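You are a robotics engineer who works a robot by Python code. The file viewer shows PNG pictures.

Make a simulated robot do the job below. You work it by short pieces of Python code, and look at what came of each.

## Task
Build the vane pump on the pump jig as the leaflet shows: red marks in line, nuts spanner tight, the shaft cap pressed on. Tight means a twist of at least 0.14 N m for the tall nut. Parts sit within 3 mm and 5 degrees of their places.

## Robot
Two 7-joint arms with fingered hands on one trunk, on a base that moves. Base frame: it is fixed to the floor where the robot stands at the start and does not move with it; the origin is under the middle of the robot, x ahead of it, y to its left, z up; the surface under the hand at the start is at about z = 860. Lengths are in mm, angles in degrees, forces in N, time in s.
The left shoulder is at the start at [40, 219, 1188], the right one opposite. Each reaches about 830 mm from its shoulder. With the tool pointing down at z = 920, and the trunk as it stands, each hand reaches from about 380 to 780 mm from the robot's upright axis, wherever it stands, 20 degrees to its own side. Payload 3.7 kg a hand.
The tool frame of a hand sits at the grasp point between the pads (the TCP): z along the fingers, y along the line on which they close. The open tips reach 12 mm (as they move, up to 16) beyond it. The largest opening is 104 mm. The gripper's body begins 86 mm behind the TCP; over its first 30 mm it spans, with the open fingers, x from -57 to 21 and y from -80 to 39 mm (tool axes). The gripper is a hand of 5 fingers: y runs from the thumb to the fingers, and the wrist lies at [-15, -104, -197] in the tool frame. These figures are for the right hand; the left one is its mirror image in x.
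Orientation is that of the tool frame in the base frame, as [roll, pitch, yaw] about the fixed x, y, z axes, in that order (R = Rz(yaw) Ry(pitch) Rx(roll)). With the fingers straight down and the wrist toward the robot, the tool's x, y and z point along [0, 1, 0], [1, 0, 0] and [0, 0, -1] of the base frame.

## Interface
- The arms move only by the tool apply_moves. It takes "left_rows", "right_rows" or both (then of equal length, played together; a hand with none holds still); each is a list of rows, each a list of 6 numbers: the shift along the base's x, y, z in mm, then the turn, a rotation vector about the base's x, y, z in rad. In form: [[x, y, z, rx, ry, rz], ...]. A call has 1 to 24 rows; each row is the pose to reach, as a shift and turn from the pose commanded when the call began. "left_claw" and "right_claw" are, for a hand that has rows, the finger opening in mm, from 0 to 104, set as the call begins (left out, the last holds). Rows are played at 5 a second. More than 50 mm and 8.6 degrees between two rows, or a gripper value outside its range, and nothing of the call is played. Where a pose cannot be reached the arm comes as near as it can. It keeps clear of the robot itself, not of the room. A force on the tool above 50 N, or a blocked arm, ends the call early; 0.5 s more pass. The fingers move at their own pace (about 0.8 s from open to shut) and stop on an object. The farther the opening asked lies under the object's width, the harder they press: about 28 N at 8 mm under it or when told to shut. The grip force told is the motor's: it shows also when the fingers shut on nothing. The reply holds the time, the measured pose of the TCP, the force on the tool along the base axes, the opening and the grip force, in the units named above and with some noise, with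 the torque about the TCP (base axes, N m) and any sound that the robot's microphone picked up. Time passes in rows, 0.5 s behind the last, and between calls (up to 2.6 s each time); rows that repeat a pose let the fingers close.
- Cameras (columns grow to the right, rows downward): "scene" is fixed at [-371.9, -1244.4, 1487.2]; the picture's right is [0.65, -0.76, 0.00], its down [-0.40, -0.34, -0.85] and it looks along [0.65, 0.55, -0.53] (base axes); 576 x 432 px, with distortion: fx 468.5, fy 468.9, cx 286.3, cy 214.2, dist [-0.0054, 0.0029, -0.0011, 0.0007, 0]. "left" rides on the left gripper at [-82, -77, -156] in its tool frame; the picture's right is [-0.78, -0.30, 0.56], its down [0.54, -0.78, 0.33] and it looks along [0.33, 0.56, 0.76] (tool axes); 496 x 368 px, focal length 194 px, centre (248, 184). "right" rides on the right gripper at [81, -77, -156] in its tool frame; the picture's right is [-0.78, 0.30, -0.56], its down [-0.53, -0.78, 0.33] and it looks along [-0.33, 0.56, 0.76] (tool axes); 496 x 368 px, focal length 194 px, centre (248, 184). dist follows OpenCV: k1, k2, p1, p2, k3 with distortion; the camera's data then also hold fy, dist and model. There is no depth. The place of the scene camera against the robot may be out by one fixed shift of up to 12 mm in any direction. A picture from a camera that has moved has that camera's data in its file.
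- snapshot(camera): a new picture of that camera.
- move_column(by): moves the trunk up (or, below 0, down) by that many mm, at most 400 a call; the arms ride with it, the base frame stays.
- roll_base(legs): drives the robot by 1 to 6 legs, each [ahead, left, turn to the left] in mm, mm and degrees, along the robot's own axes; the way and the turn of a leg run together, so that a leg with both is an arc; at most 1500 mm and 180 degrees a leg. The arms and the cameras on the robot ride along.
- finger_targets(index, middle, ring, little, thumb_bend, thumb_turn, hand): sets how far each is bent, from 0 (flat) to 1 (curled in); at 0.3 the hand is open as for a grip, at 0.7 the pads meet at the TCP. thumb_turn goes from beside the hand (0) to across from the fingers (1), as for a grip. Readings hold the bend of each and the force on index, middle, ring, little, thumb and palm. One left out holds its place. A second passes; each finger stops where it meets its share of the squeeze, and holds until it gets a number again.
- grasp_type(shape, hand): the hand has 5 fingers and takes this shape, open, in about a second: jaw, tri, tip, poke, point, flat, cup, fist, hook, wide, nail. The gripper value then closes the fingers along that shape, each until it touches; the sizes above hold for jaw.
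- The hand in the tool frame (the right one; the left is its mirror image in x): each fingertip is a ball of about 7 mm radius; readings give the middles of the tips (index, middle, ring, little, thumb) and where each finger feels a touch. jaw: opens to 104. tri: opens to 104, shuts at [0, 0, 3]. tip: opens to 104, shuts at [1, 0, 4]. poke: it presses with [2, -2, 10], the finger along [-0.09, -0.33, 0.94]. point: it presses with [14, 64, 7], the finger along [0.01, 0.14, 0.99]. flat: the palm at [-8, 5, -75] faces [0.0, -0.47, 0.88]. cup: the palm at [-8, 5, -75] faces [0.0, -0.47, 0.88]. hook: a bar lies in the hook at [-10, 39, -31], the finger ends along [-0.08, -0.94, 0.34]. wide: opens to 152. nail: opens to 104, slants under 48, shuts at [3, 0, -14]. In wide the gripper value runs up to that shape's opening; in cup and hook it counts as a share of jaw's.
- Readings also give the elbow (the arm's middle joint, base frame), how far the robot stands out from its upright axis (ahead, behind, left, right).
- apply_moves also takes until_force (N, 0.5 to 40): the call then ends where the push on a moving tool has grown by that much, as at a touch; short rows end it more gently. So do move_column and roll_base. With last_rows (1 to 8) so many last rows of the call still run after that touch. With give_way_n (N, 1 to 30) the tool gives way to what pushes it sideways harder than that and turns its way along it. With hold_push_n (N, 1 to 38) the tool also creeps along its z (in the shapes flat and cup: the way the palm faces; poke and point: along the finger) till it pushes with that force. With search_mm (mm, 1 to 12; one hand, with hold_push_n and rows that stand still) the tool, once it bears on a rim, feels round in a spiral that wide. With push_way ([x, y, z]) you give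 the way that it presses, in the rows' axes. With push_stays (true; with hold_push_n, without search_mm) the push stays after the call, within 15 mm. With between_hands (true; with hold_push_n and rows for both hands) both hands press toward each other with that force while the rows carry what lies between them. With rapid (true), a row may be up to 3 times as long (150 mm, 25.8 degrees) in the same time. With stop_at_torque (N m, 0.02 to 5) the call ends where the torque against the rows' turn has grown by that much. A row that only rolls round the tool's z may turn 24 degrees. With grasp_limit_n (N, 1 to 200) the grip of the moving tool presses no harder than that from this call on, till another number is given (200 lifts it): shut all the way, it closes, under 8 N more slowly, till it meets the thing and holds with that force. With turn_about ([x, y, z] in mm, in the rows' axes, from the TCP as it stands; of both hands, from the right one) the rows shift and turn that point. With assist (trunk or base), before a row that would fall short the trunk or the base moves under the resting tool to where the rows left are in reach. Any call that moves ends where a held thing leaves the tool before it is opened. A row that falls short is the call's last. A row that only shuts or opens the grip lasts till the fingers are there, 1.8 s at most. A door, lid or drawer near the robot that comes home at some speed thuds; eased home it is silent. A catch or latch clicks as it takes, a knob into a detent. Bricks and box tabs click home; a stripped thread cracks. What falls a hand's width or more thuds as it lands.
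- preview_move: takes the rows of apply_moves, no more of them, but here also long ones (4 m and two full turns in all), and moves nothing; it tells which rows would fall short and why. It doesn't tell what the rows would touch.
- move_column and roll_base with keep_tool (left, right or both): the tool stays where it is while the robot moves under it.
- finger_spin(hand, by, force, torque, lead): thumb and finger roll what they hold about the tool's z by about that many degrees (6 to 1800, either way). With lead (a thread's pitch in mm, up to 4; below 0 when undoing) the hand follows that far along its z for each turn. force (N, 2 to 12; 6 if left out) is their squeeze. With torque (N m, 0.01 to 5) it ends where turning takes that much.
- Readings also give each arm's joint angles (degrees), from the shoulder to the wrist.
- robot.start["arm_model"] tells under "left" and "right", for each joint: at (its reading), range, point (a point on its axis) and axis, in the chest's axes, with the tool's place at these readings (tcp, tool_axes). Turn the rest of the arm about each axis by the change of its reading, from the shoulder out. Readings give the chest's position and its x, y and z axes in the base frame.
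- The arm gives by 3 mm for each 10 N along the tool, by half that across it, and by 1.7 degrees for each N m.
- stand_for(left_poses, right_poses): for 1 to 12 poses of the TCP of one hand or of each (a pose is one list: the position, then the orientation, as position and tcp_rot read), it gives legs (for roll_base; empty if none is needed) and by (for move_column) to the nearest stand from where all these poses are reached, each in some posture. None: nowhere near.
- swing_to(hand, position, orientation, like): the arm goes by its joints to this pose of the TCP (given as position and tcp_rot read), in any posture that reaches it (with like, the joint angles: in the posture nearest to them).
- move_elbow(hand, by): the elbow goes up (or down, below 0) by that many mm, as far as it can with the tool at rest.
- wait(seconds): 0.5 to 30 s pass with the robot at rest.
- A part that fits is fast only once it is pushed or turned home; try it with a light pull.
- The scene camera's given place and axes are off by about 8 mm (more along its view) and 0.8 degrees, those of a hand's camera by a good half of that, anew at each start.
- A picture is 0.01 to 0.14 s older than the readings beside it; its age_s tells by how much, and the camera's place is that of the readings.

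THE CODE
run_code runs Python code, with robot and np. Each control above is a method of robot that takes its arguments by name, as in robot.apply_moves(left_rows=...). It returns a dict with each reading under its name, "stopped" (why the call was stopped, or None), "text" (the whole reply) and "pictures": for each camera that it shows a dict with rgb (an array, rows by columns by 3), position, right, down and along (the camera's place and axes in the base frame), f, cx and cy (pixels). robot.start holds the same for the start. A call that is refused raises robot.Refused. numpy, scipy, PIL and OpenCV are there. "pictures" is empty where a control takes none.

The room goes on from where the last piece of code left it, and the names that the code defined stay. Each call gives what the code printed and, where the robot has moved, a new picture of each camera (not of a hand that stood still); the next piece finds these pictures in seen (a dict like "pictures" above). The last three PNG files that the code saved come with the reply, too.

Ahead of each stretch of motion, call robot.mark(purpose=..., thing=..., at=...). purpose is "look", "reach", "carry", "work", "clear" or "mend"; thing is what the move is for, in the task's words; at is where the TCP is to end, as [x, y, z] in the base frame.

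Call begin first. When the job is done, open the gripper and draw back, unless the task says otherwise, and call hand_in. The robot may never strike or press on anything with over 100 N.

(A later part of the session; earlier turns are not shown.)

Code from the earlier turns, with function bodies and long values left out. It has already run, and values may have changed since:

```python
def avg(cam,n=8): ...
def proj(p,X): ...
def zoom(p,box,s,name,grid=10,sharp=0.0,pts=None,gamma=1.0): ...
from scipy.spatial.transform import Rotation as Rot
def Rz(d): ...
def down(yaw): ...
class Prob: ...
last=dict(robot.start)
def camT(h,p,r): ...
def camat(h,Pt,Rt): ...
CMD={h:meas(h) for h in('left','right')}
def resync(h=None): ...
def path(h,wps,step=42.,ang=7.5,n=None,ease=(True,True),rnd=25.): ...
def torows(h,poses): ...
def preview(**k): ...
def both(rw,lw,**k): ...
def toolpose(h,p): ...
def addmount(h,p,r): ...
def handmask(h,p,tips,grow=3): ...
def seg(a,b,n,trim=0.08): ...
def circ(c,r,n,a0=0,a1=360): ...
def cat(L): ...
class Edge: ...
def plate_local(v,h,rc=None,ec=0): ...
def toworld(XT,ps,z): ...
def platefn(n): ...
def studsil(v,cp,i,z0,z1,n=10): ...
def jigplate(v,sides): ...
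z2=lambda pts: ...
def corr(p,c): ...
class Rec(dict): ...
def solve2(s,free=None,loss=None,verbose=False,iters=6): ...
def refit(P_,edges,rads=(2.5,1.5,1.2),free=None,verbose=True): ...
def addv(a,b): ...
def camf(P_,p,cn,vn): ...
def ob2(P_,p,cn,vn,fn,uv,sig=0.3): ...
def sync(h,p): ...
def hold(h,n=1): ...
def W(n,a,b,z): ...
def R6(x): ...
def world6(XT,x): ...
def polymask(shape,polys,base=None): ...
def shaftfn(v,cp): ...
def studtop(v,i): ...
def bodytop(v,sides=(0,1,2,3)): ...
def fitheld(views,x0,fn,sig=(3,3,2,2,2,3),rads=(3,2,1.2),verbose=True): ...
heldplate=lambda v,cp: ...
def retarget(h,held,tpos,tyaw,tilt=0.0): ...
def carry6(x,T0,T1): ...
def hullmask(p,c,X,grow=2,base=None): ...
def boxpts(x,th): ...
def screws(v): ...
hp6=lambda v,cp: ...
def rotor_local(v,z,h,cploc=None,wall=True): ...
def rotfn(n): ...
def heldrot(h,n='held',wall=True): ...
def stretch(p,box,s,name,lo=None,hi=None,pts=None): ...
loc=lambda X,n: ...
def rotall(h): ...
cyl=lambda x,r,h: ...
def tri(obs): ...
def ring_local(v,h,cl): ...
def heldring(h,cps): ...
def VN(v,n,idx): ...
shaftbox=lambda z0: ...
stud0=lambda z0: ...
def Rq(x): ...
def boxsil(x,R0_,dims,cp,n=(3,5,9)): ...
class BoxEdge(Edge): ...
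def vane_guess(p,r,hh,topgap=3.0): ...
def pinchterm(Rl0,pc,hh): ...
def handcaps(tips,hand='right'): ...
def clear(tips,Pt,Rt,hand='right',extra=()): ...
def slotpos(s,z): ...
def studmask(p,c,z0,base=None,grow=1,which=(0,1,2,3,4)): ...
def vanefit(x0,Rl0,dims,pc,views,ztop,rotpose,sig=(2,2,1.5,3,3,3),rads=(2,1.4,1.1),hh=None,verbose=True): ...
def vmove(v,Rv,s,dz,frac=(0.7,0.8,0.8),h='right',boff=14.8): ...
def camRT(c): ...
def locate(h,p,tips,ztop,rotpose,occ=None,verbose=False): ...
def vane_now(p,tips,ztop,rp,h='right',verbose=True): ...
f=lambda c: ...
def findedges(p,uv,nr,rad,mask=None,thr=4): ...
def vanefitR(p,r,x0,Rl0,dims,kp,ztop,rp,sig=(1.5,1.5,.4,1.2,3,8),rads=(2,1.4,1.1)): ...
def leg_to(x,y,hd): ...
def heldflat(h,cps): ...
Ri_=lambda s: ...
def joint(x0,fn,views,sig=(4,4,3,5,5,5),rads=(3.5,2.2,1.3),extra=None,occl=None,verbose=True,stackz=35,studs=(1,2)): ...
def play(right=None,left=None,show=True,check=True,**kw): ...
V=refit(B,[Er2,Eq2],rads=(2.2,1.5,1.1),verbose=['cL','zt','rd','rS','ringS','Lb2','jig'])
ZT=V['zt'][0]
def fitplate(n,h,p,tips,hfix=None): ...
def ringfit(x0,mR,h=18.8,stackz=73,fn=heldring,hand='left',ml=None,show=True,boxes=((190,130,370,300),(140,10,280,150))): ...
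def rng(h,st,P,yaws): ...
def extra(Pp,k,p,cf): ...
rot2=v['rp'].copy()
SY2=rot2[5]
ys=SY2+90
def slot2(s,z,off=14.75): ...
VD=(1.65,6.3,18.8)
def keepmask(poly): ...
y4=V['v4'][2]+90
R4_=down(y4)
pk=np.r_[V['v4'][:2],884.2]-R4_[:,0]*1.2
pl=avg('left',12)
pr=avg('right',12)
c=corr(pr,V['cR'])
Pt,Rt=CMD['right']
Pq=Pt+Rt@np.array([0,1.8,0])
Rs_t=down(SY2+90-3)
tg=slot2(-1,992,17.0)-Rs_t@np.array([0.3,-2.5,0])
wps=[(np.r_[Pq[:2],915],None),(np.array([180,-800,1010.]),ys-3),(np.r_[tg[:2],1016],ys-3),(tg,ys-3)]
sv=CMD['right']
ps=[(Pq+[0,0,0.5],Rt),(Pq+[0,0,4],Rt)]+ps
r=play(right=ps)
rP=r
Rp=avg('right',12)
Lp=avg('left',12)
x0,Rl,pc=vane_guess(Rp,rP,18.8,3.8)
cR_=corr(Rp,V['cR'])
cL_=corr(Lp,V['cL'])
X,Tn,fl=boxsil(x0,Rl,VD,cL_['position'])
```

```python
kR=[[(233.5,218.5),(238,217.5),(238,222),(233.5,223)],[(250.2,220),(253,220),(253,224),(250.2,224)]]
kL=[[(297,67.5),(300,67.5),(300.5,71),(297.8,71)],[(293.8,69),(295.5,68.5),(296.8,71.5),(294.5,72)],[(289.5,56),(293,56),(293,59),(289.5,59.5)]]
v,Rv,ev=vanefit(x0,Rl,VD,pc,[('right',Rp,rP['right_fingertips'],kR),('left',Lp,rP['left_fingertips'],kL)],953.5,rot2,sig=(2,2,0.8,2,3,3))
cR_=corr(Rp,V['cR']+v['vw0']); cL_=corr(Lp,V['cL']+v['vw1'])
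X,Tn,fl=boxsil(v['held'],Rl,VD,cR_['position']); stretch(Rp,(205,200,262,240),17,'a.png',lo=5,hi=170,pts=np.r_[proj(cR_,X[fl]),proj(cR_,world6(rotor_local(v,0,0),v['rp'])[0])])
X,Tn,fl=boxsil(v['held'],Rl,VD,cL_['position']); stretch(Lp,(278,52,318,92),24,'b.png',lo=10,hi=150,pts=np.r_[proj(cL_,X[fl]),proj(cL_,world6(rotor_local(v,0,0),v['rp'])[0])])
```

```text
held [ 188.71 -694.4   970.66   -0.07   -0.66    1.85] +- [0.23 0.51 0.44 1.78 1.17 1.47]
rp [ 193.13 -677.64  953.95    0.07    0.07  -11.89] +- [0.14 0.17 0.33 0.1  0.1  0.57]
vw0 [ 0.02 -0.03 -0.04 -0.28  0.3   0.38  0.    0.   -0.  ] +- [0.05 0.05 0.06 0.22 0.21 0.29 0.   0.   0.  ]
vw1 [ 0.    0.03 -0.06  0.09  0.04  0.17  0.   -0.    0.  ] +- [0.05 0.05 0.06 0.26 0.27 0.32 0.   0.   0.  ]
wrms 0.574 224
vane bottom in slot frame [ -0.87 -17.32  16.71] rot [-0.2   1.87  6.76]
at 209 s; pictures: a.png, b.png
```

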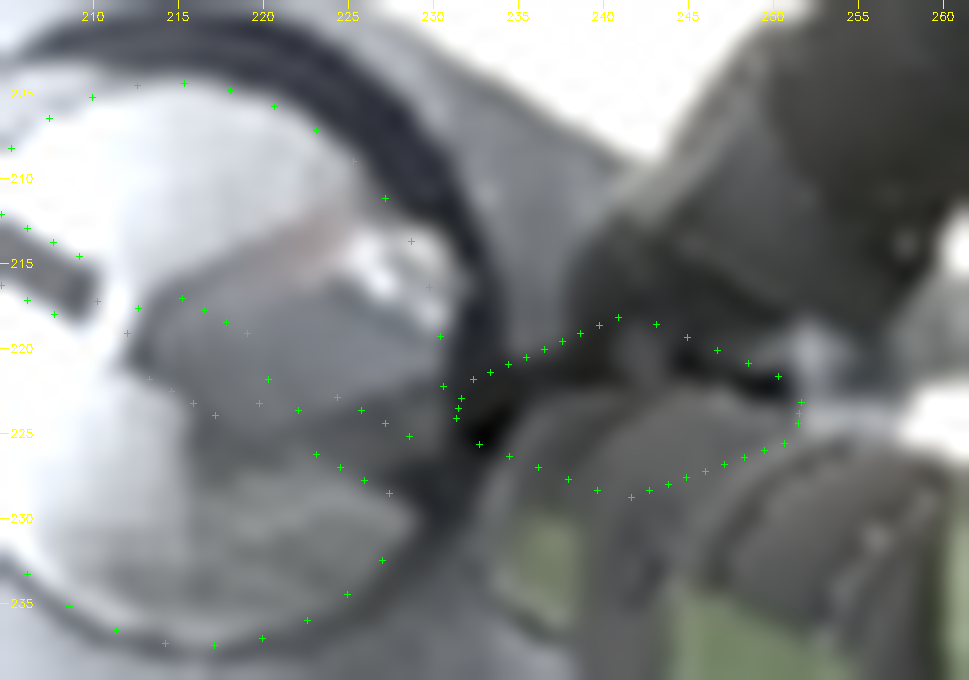

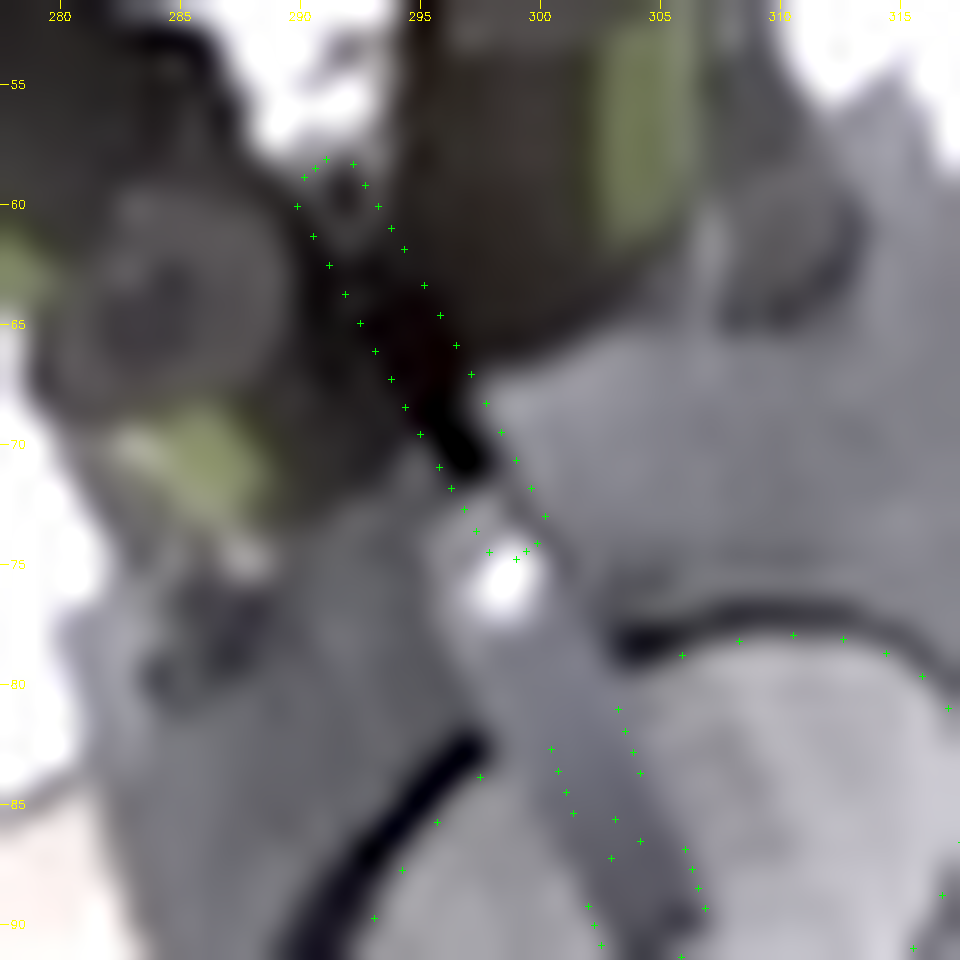

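```python
rot2=v['rp'].copy(); rot2[5]=-11.6; v['rp']=rot2.copy()
Pc,Ac=camRT(cR_); vb_cam=Ac.T@(v['held'][:3]-Pc); Rv_cam=Ac.T@Rv
tp,tR=vmove(v,Rv,-1,3.0,frac=(0.5,1.0,0.85),boff=15.3)
T0=CMD['right']; print(tp-T0[0])
ps=[(np.r_[tp[:2],T0[0][2]-2],tR),(np.r_[tp[:2],tp[2]+4],tR),(tp,tR)]
r=play(right=ps)
print(r['right_fingertips'],r.get('right_touch'))
pr=avg('right',12); pl=avg('left',12)
v1,Rv1,es,c1=vane_now(pr,r['right_fingertips'],953.5,rot2)
cL_=corr(pl,V['cL']+v['vw1'])
X,Tn,fl=boxsil(v1['held'],Rv1,VD,c1['position']); stretch(pr,(212,200,262,240),20,'a.png',lo=5,hi=170,pts=np.r_[proj(c1,X[fl]),proj(c1,world6(rotor_local(v1,0,0),v1['rp'])[0])])
X,Tn,fl=boxsil(v1['held'],Rv1,VD,cL_['position']); stretch(pl,(280,58,320,98),24,'b.png',lo=10,hi=150,pts=np.r_[proj(cL_,X[fl])])
```

```text
[  0.58   1.57 -13.61]
t 209.6 stopped: None
  right [193.0, -693.7, 975.8] [178.1, -0.3, 71.4] F [0.4, -0.7, 0.5] T [0.0, 0.02, -0.02] w 0.1 g 5.6 ff [7.2, 0.0, 0.0, 0.0, 7.1, 0.0]
  >> right joints allow a turn about the tool's z of: [90.0, -240.0]
[[1.4, 4.4, 3.9], [-8.5, -3.4, -59.0], [-25.0, -4.5, -64.2], [-37.0, -5.0, -70.9], [-0.2, -10.5, 3.2]] [[1.3, 0.3, 3.6], None, None, None, [1.0, -3.6, 3.2]]
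rp [ 193.12 -677.69  954.      0.07    0.07  -11.69] +- [0.1  0.11 0.21 0.05 0.05 0.43]
vw [-0.02 -0.12  0.05 -0.01  0.71  0.09 -0.    0.    0.  ] +- [0.07 0.07 0.07 0.25 0.25 0.37 0.   0.   0.  ]
wrms 0.635 109
vane bottom in slot frame [  0.74 -15.86   3.51] rot [0.07 0.07 1.  ]
at 210 s; pictures: scene, right, a.png, b.png
```

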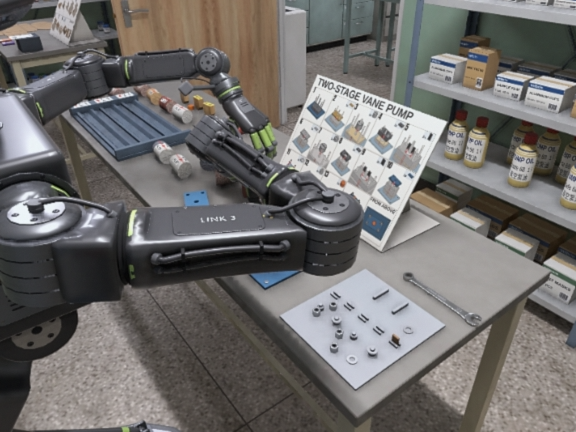

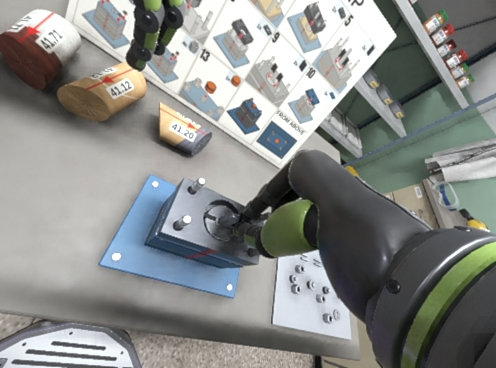

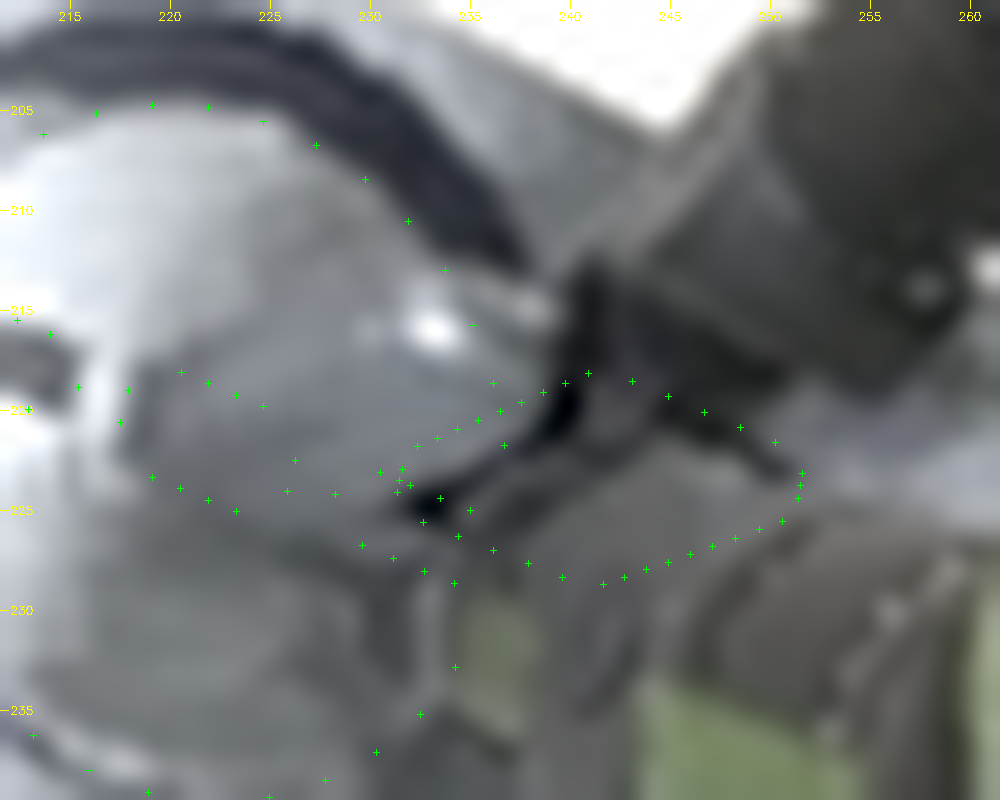

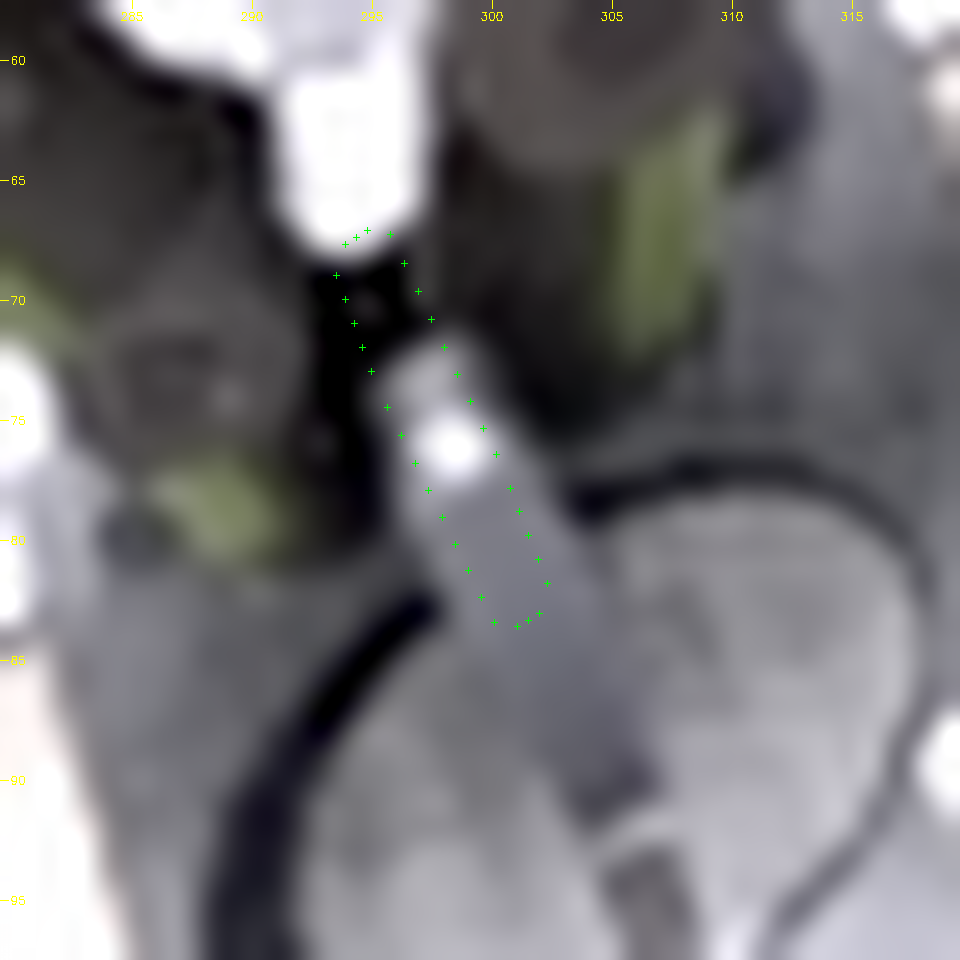

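```python
Pt,Rt=CMD['right']; Rs=Rz(v1['rp'][5])
tp=Pt+Rs@np.array([-0.6,0.8,0])
r=play(right=[(tp+[0,0,-0.7],Rt),(tp+[0,0,-2.2],Rt)])
pr=avg('right',12)
v1,Rv1,es,c1=vane_now(pr,r['right_fingertips'],953.5,rot2)
```

```text
t 210.3 stopped: None
  right [192.2, -694.4, 974.8] [178.1, -0.3, 71.4] F [-1.1, 1.2, -0.5] T [0.01, 0.03, 0.01] w 0.1 g 6.0 ff [7.2, 0.1, 0.1, 0.0, 7.2, 0.0]
  >> right joints allow a turn about the tool's z of: [110.0, -250.0]
rp [ 193.16 -677.67  953.96    0.07    0.07  -11.52] +- [0.1  0.11 0.21 0.05 0.05 0.44]
vw [ 0.01 -0.13  0.05 -0.96 -0.07 -0.13 -0.    0.    0.  ] +- [0.07 0.07 0.07 0.25 0.25 0.36 0.   0.   0.  ]
wrms 0.662 107
vane bottom in slot frame [ -0.51 -15.98   1.58] rot [0.11 0.08 0.87]
at 210 s; pictures: scene
```

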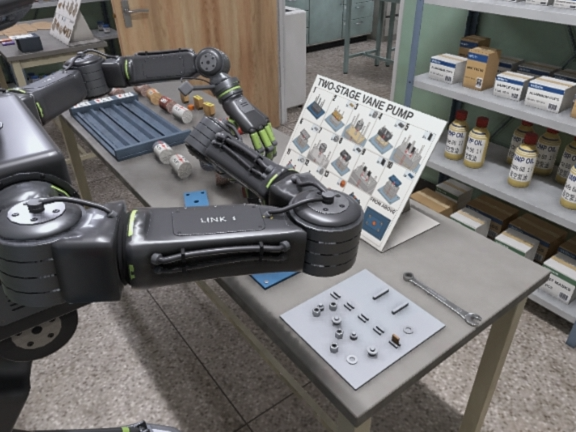

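```python
Pt,Rt=CMD['right']
tp=Pt+Rs@np.array([0.2,0.8,0])
ps=[(tp,Rt)]+[(tp+[0,0,-d],Rt) for d in (1.0,2.2,3.6,5.0)]
r=play(right=ps,until_force=2)
print(r['right_fingertips'],r.get('right_touch'))
pr=avg('right',12); pl=avg('left',12)
v1,Rv1,es,c1=vane_now(pr,r['right_fingertips'],953.5,rot2)
cL_=corr(pl,V['cL']+v['vw1'])
X,Tn,fl=boxsil(v1['held'],Rv1,VD,c1['position']); stretch(pr,(212,200,262,240),20,'a.png',lo=5,hi=170,pts=np.r_[proj(c1,X[fl])])
X,Tn,fl=boxsil(v1['held'],Rv1,VD,cL_['position']); stretch(pl,(280,58,320,98),24,'b.png',lo=10,hi=150,pts=np.r_[proj(cL_,X[fl])])
```

```text
t 211.6 stopped: None
  right [193.7, -693.5, 970.8] [178.1, -0.3, 71.4] F [-0.5, 0.1, 0.1] T [-0.01, 0.01, 0.01] w 0.1 g 6.1 ff [6.8, 0.0, 0.1, 0.0, 7.5, 0.0]
  >> right joints allow a turn about the tool's z of: [110.0, -250.0]
[[1.4, 4.4, 3.9], [-8.5, -3.4, -59.0], [-25.0, -4.5, -64.2], [-37.0, -5.0, -70.9], [-0.2, -10.5, 3.2]] [[0.8, 0.1, 4.8], None, None, None, [1.5, -3.4, 3.4]]
rp [ 193.16 -677.67  954.04    0.07    0.07  -11.62] +- [0.1  0.11 0.21 0.05 0.05 0.44]
vw [-0.02 -0.05 -0.08 -0.31  0.29  0.07 -0.    0.   -0.  ] +- [0.07 0.07 0.06 0.25 0.24 0.36 0.   0.   0.  ]
wrms 0.629 107
vane bottom in slot frame [  0.37 -14.51  -2.99] rot [0.09 0.09 1.03]
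at 212 s; pictures: scene, right, a.png, b.png
```

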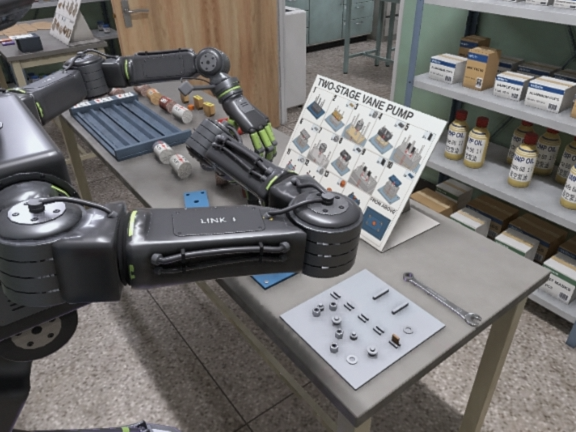

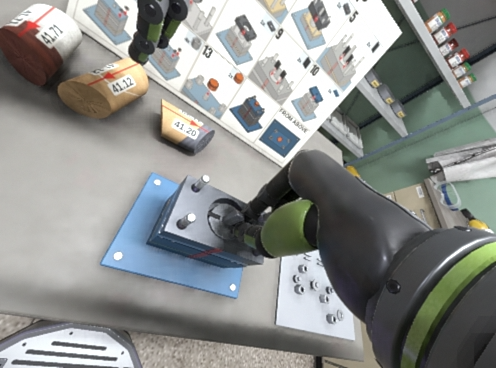

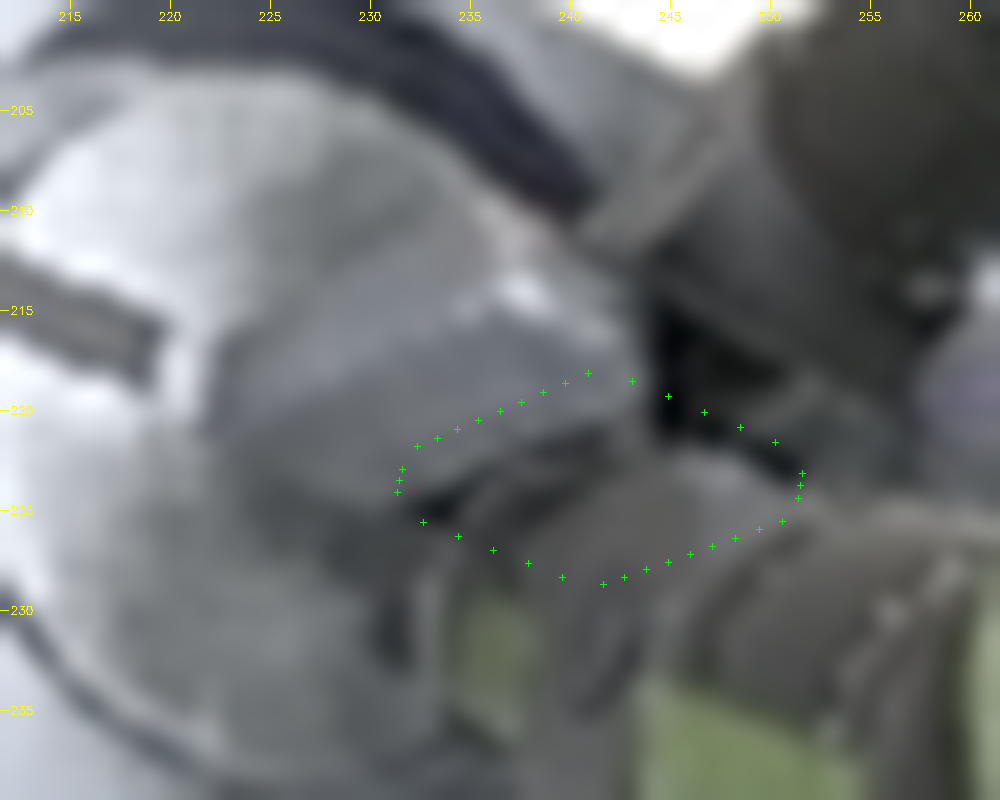

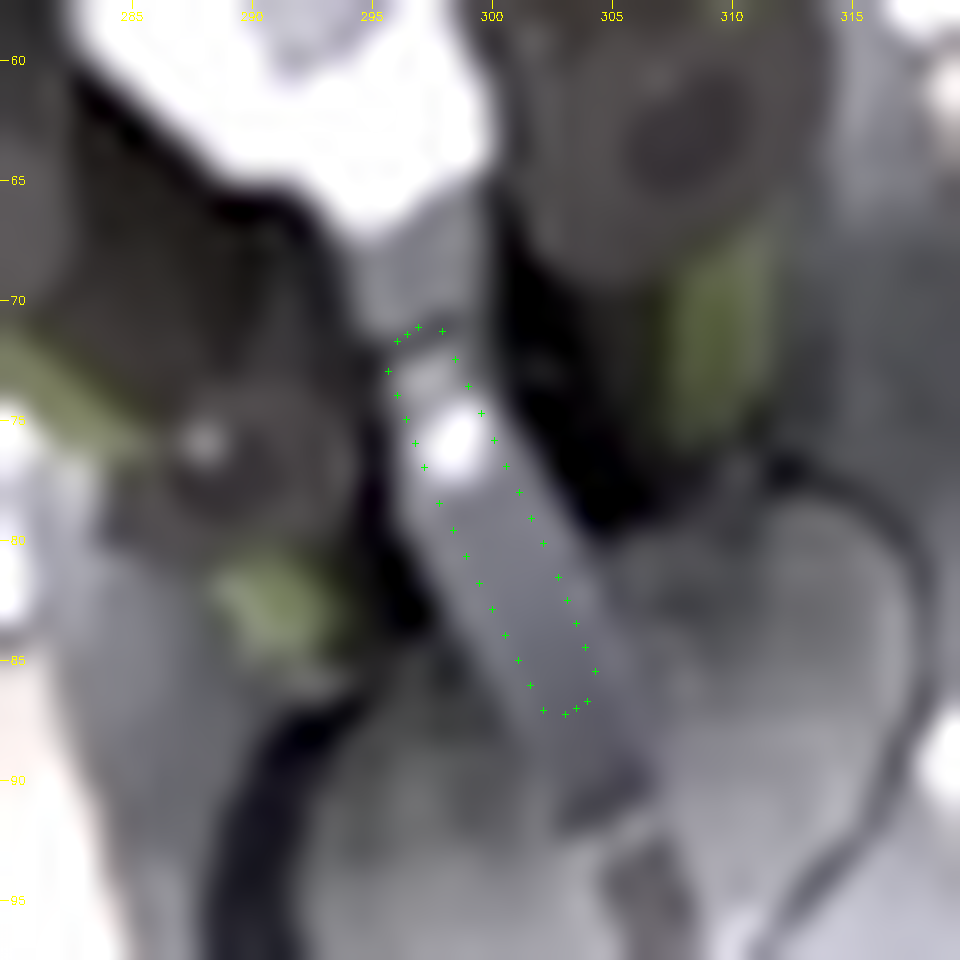

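```python
Pt,Rt=CMD['right']
r=play(right=[(Pt+[0,0,-1.0],Rt),(Pt+[0,0,-2.0],Rt)])
Pt,Rt=CMD['right']
robot.mark(purpose='clear',thing='short vane',at=[float(Pt[0]),float(Pt[1]),1005.])
r=play(right=[(Pt,Rt)]*2,right_claw=12)
print(r['right_fingertips'],r.get('right_touch'))
pr=avg('right',12); pl=avg('left',12)
stretch(pr,(212,200,262,240),20,'a.png',lo=5,hi=170); stretch(pl,(280,58,320,98),24,'b.png',lo=10,hi=150)
```

```text
t 212.2 stopped: None
  right [192.6, -693.4, 968.8] [178.1, -0.3, 71.4] F [0.2, -1.1, 2.0] T [0.0, 0.06, 0.0] w 0.1 g 6.0 ff [7.3, 0.0, 0.0, 0.1, 9.6, 0.0]
  >> right joints allow a turn about the tool's z of: [110.0, -250.0]
t 214.3 stopped: None
  right [192.2, -690.5, 967.8] [178.4, -0.4, 71.6] F [-3.6, 1.4, 5.3] T [0.1, 0.15, 0.04] w 13.2 g 0.1 ff [0.0, 0.1, 0.1, 0.0, 7.0, 0.0]
  >> right joints allow a turn about the tool's z of: [110.0, -250.0]
[[0.8, 12.9, 4.6], [-9.3, -4.1, -47.1], [-25.8, -7.0, -56.4], [-36.1, -8.2, -61.7], [0.2, -17.4, 3.5]] [None, None, None, None, [3.5, -21.5, 12.2]]
at 214 s; pictures: scene, right, a.png, b.png
```

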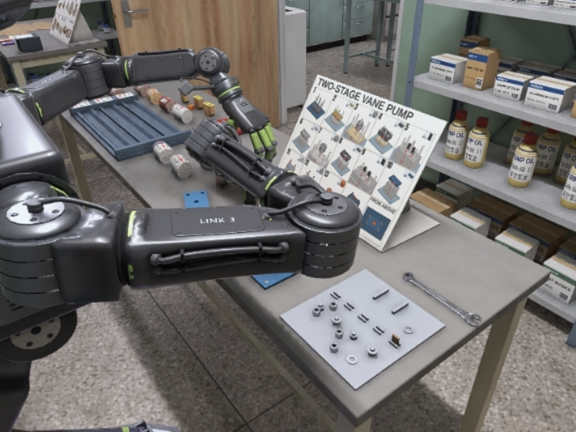

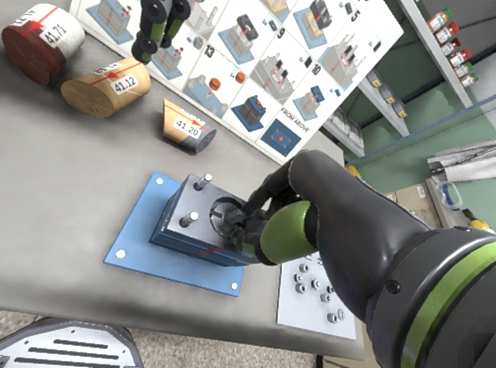

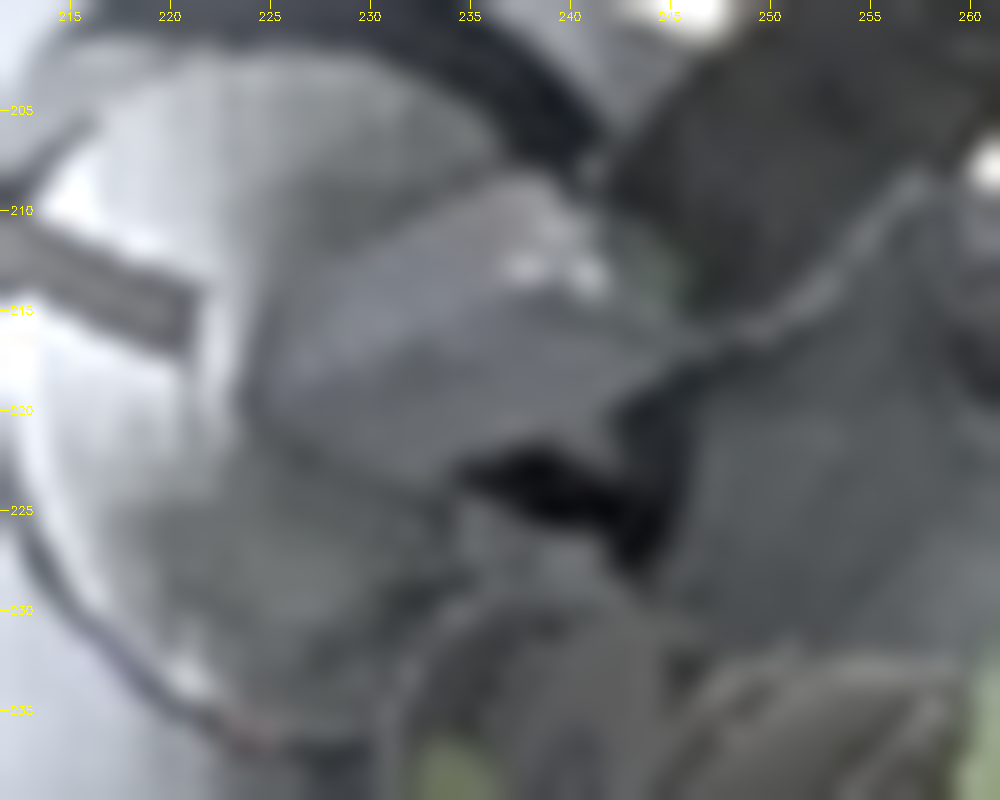

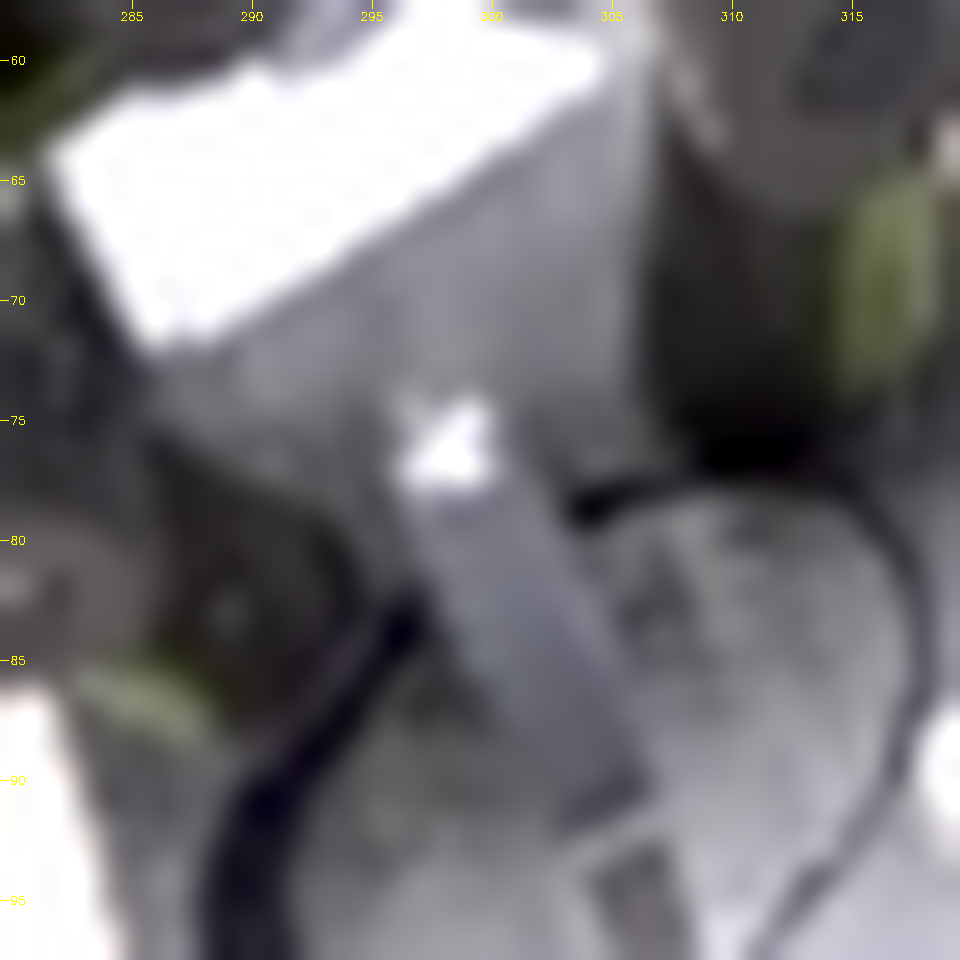

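```python
Pt,Rt=CMD['right']
yB=V['blue'][2]+90
def tiltL(yaw,t): return down(yaw)@Rot.from_euler('y',-t,degrees=True).as_matrix()
RB=tiltL(yB,3.0); print('ring finger z',(RB@np.array([28,30,0.3]))[2],'index',(RB@np.array([-6,30,4]))[2])
pkB=np.r_[V['blue'][:2],872]-down(yB)[:,0]*3
rw=[(np.r_[Pt[:2],1008],None),(np.array([215,-860,1003.]),148)]
lw=[(np.r_[pkB[:2],935],RB),(np.r_[pkB[:2],900],RB)]
pr_,pl_=both(rw,lw,step=40,ang=8,rnd=10)
for a_,b_ in zip(pr_,pl_): print(np.round(a_[0]),np.round(b_[0]))
robot.mark(purpose='reach',thing='blue cover',at=pkB.tolist())
pv=preview(right=pr_,left=pl_)
```

```text
ring finger z -1.7649956352287959 index -3.6805024015606285
[ 193. -692.  986.] [ 302. -519. 1002.]
[ 194. -698. 1008.] [ 297. -509.  996.]
[ 196. -714. 1007.] [ 290. -496.  989.]
[ 198. -730. 1007.] [ 283. -483.  982.]
[ 200. -747. 1006.] [ 276. -470.  975.]
[ 202. -763. 1006.] [ 269. -457.  968.]
[ 204. -779. 1005.] [ 263. -444.  961.]
[ 207. -795. 1005.] [ 256. -432.  954.]
[ 209. -812. 1004.] [ 249. -419.  947.]
[ 211. -828. 1004.] [ 242. -406.  940.]
[ 213. -844. 1003.] [ 237. -396.  925.]
[ 214. -855. 1003.] [ 237. -396.  908.]
[ 215. -860. 1003.] [ 237. -396.  900.]
every row is in reach
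left fingertips at the last pose, as now bent (base frame): [[267.0, -424.0, 897.0], [276.0, -410.0, 896.0], [287.0, -397.0, 898.0], [296.0, -385.0, 911.0], [202.0, -372.0, 898.0]]
right fingertips at the last pose, as now bent (base frame): [[221.0, -849.0, 997.0], [221.0, -869.0, 1048.0], [233.0, -880.0, 1057.0], [242.0, -887.0, 1063.0], [206.0, -875.0, 998.0]]
at 214 s; pictures: scene
```

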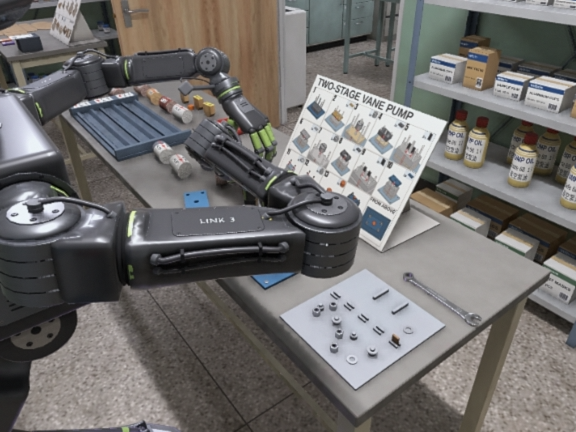

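```python
r=play(right=pr_,left=pl_)
pl=avg('left',10); pr=avg('right',12)
vv,uv=fitplate('blue','left',pl,last['left_fingertips'])
zoom(pl,(200,150,350,300),6,'a.png',gamma=0.8,pts=uv); stretch(pr,(140,40,260,170),8,'b.png',lo=10,hi=240)
```

```text
t 218.1 stopped: None
  right [216.4, -861.5, 1001.0] [-180.0, 0.0, 148.1] F [-0.1, -0.1, 0.3] T [-0.03, -0.02, 0.0] w 11.4 g 0.0 ff [0.0, 0.0, 0.0, 0.1, 0.0, 0.0]
  left [237.2, -397.3, 900.6] [179.9, 3.4, 55.2] F [0.1, 0.7, 0.3] T [0.01, 0.01, 0.0] w 68.7 g 0.0 ff [0.0, 0.0, 0.0, 0.0, 0.0, 0.0]
  >> left joints allow a turn about the tool's z of: [200.0, -130.0] | right joints allow a turn about the tool's z of: [200.0, -130.0]
blue [ 238.42 -392.84  -35.08   10.11] +- [0.15 0.1  0.19 0.26]
wrms 0.349 70
at 218 s; pictures: scene, right, left, a.png, b.png
```

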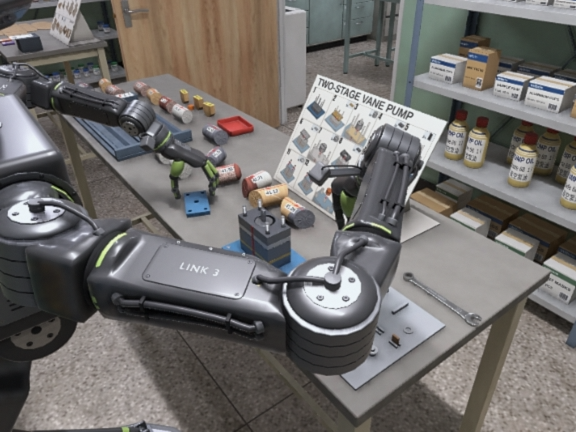

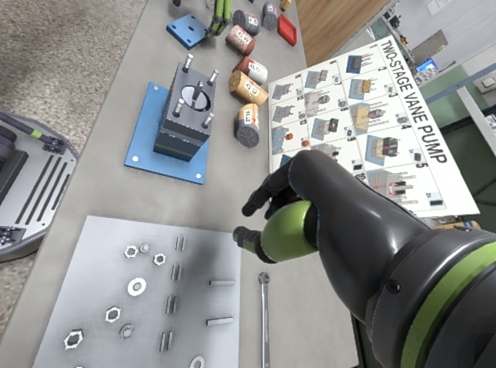

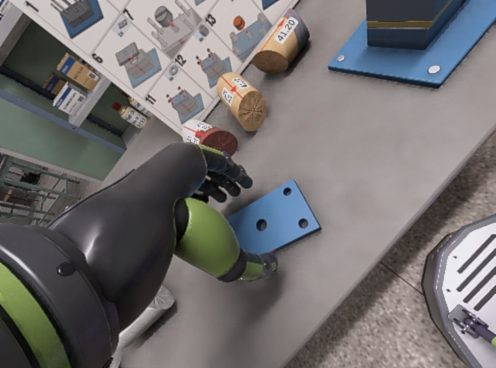

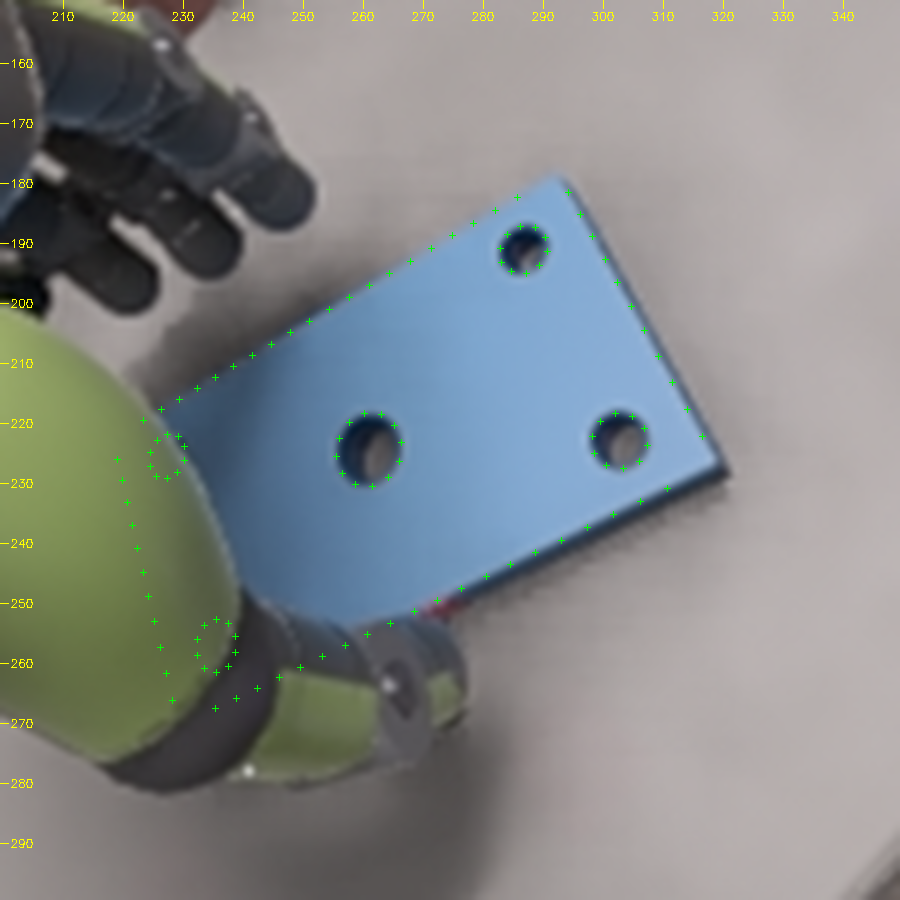

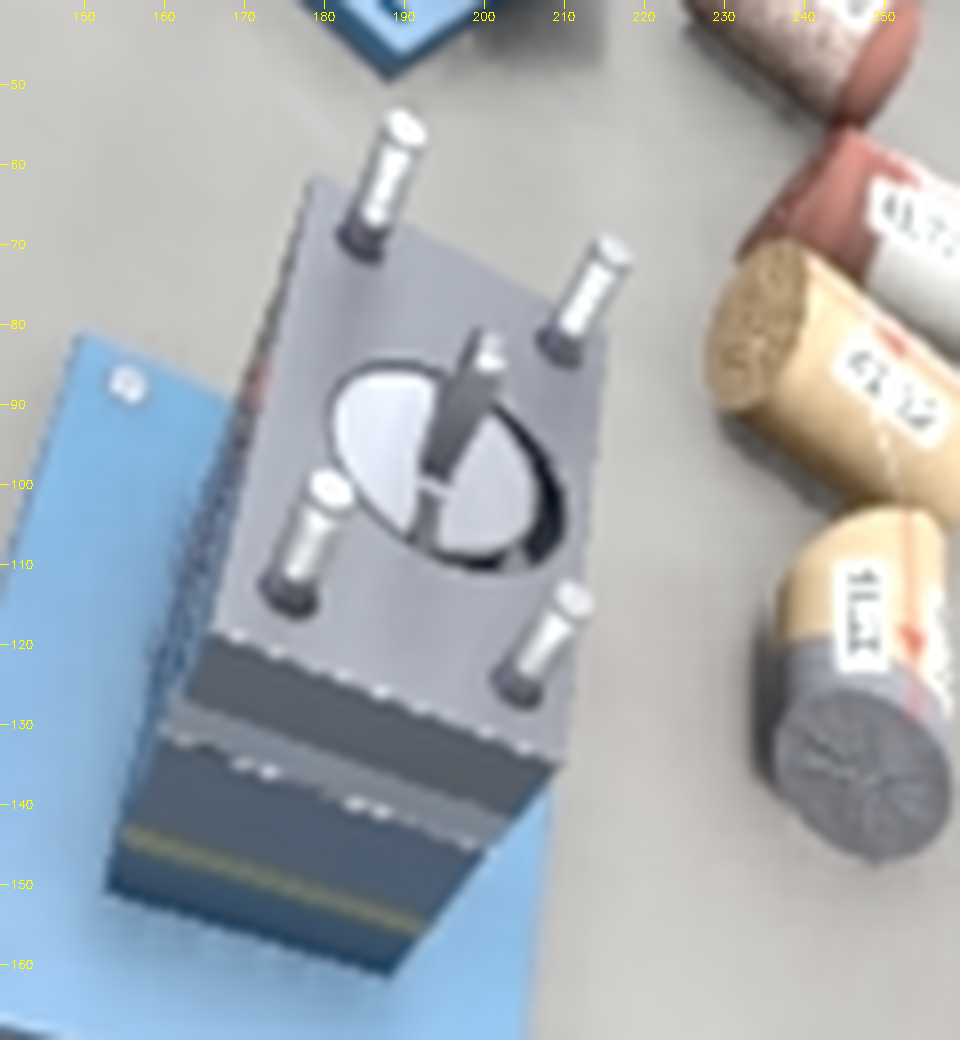

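```python
Rs2=pr
V['blue']=vv['blue']; sync('left',pl); yB=V['blue'][2]+90; RB=tiltL(yB,3.0)
pkB=np.r_[V['blue'][:2],872]-down(yB)[:,0]*3
ps=[(np.r_[pkB[:2],z],RB) for z in (892,882,876.5,873.5,871.5,870)]
r=play(left=ps,until_force=3)
print(r['left_fingertips'],r.get('left_touch'))
pl=avg('left',6); Pt,Rt=toolpose('left',pl); vv,uv=fitplate('blue','left',pl,last['left_fingertips']); print(Pt,'cover in tool',Rt.T@(np.r_[vv['blue'][:2],ZT+5]-Pt))
```

```text
sync left [ 236.75 -396.27  898.6 ] [179.94   3.3   55.05]
t 220.5 stopped: stopped in row 6 (left hand): the force on the tool changed by as much as was asked; the commanded pose now lies on the row's line, as far along as the tool got
  left [237.0, -394.5, 872.3] [179.6, 2.8, 54.9] F [0.0, -0.2, 0.9] T [0.0, -0.01, 0.03] w 68.8 g 0.1 ff [0.0, 0.8, 0.0, 0.0, 0.1, 0.0]
  >> left joints allow a turn about the tool's z of: [200.0, -130.0] | stopped in row 6 (left hand): the force on the tool changed by as much as was asked; the commanded pose now lies on the row's line, as far along as the tool got
[[-5.2, 41.0, 3.4], [10.6, 40.9, 4.3], [27.6, 41.7, 1.0], [42.3, 43.5, -12.2], [0.2, -41.5, 3.0]] [None, [14.8, 41.2, 11.9], None, None, None]
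blue [ 238.13 -392.45  -34.93   10.2 ] +- [0.16 0.1  0.19 0.24]
wrms 0.296 62
[ 235.89 -393.81  871.48] cover in tool [2.71 1.02 6.2 ]
at 220 s; pictures: scene, left
```

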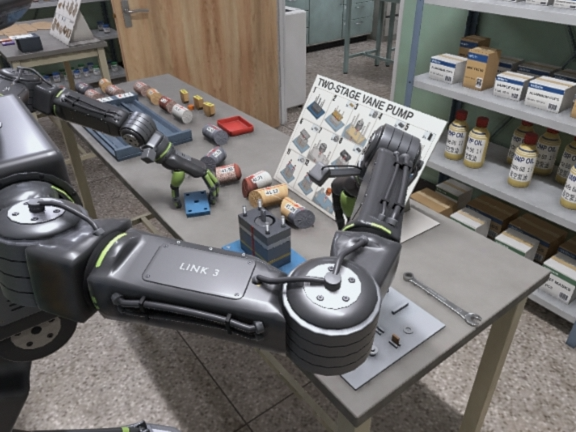

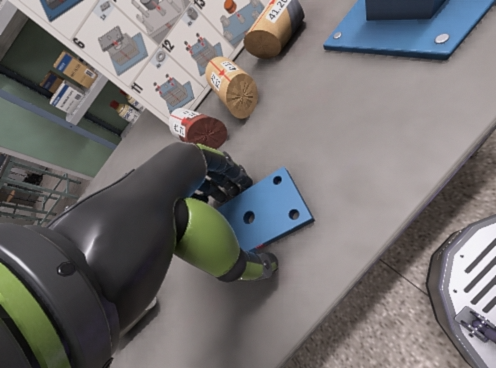

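```python
Pt,Rt=CMD['left']
r=play(left=[(Pt+Rt@np.array([0,0.6,0]),Rt)]*3,left_claw=46,grasp_limit_n=40)
print(r['left_fingertips'],r.get('left_touch'))
pl=avg('left',6); zoom(pl,(200,150,350,300),6,'a.png',gamma=0.8)
```

```text
t 222.0 stopped: None
  left [236.2, -394.8, 872.4] [179.8, 2.8, 55.1] F [0.5, 0.1, -0.1] T [-0.04, -0.06, 0.02] w 49.7 g 11.9 ff [7.1, 5.9, 2.2, 0.0, 13.9, 0.0]
  >> left joints allow a turn about the tool's z of: [200.0, -130.0]
[[-6.0, 35.4, 3.9], [10.8, 33.7, 4.6], [27.4, 33.8, 0.1], [42.3, 30.0, -13.2], [-1.2, -33.3, 3.3]] [[-5.7, 30.0, 3.6], [13.2, 30.0, 5.8], [27.2, 29.0, -0.3], None, [-1.4, -28.5, 2.7]]
at 222 s; pictures: scene, left, a.png
```

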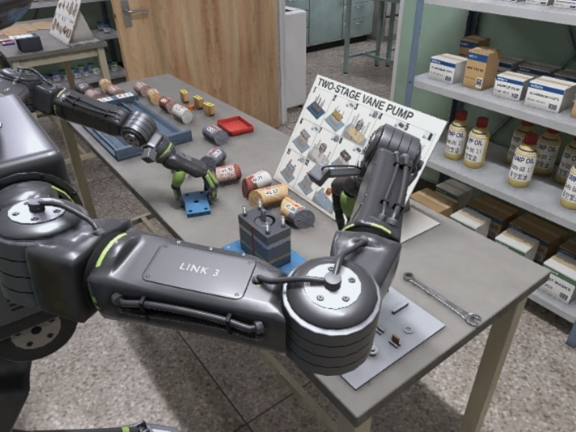

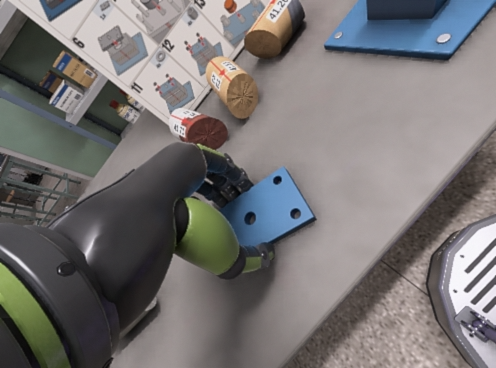

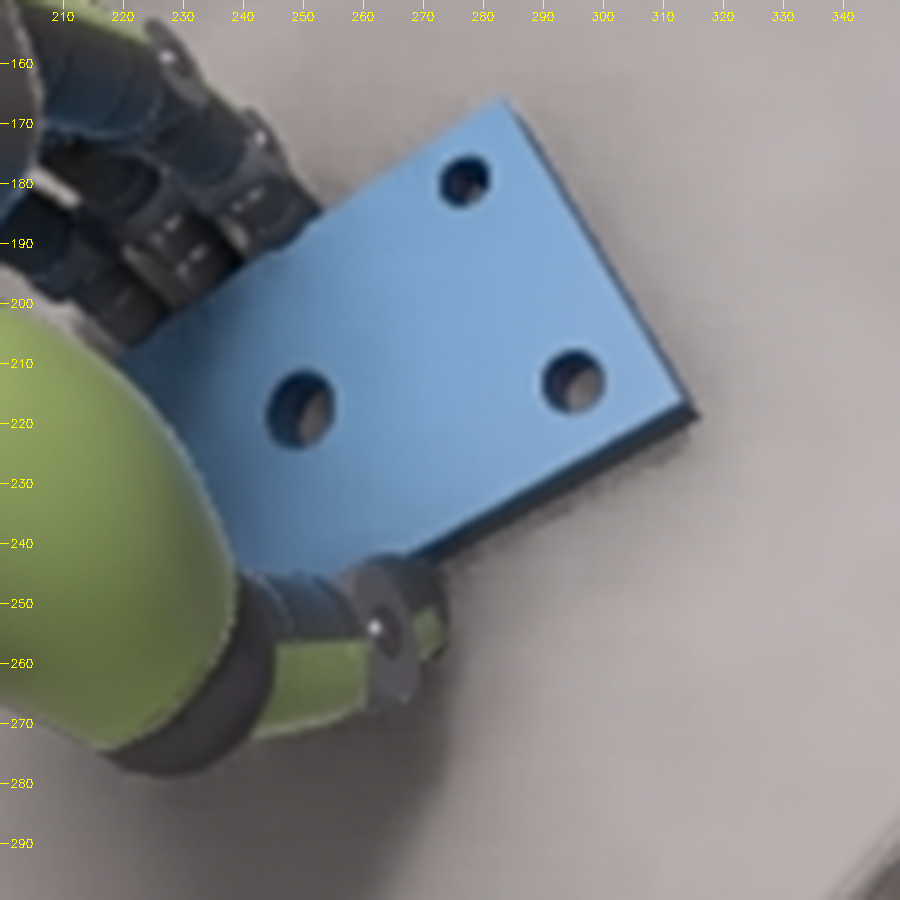

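```python
Pt,Rt=CMD['left']
yawJ=V['jig'][2]+90
tg=W('jig',0,0,1001)-down(yawJ)[:,0]*3
robot.mark(purpose='carry',thing='blue cover',at=[float(tg[0]),float(tg[1]),965.])
r=play(left=[(Pt+[0,0,3],Rt),(Pt+[0,0,10],Rt),(Pt+[0,0,20],Rt)],left_claw=44.5 if False else 46)
print(r['left_fingertips'],r.get('left_touch'))
pl=avg('left',8); Pt,Rt=toolpose('left',pl)
x0=np.r_[Pt+Rt@np.array([2.7,0.5,1.2]),0,0,V['blue'][2]]
Pp=Prob(); Pp.v=dict(V); Pp.add('held',x0,(3,3,2,4,4,3)); cf=camf(Pp,pl,'cL','vw0')
e=Edge(pl,cf,heldflat(10.1,x0),handmask('left',pl,r['left_fingertips'],2)); v=refit(Pp,[e],rads=(3.5,2,1.2),free=['held'])
print(Rt.T@(v['held'][:3]-Pt)); c=cf(v); zoom(pl,(200,150,350,300),6,'a.png',gamma=0.8,pts=proj(c,heldflat(10.1,x0)(v,c['position'])[0]))
```

```text
t 223.1 stopped: None
  left [236.9, -393.3, 893.9] [179.9, 2.9, 55.1] F [0.1, -0.3, -1.4] T [0.01, -0.01, 0.03] w 50.1 g 15.7 ff [8.8, 5.9, 2.6, 0.0, 17.1, 0.0]
  >> left joints allow a turn about the tool's z of: [200.0, -130.0]
[[-6.2, 34.2, 4.3], [10.8, 33.7, 4.6], [28.3, 34.0, 0.1], [42.3, 30.0, -13.2], [-0.4, -32.4, 2.2]] [[-5.6, 30.3, 3.9], [9.3, 28.8, 4.0], [27.8, 28.9, -0.5], None, [-0.4, -28.9, 2.7]]
held [ 238.79 -392.17  892.72    2.26   -1.51  -33.56] +- [0.32 0.11 0.61 0.62 0.67 0.23]
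wrms 0.678 70
[ 2.69 -0.24  1.51]
at 223 s; pictures: scene, left, a.png
```

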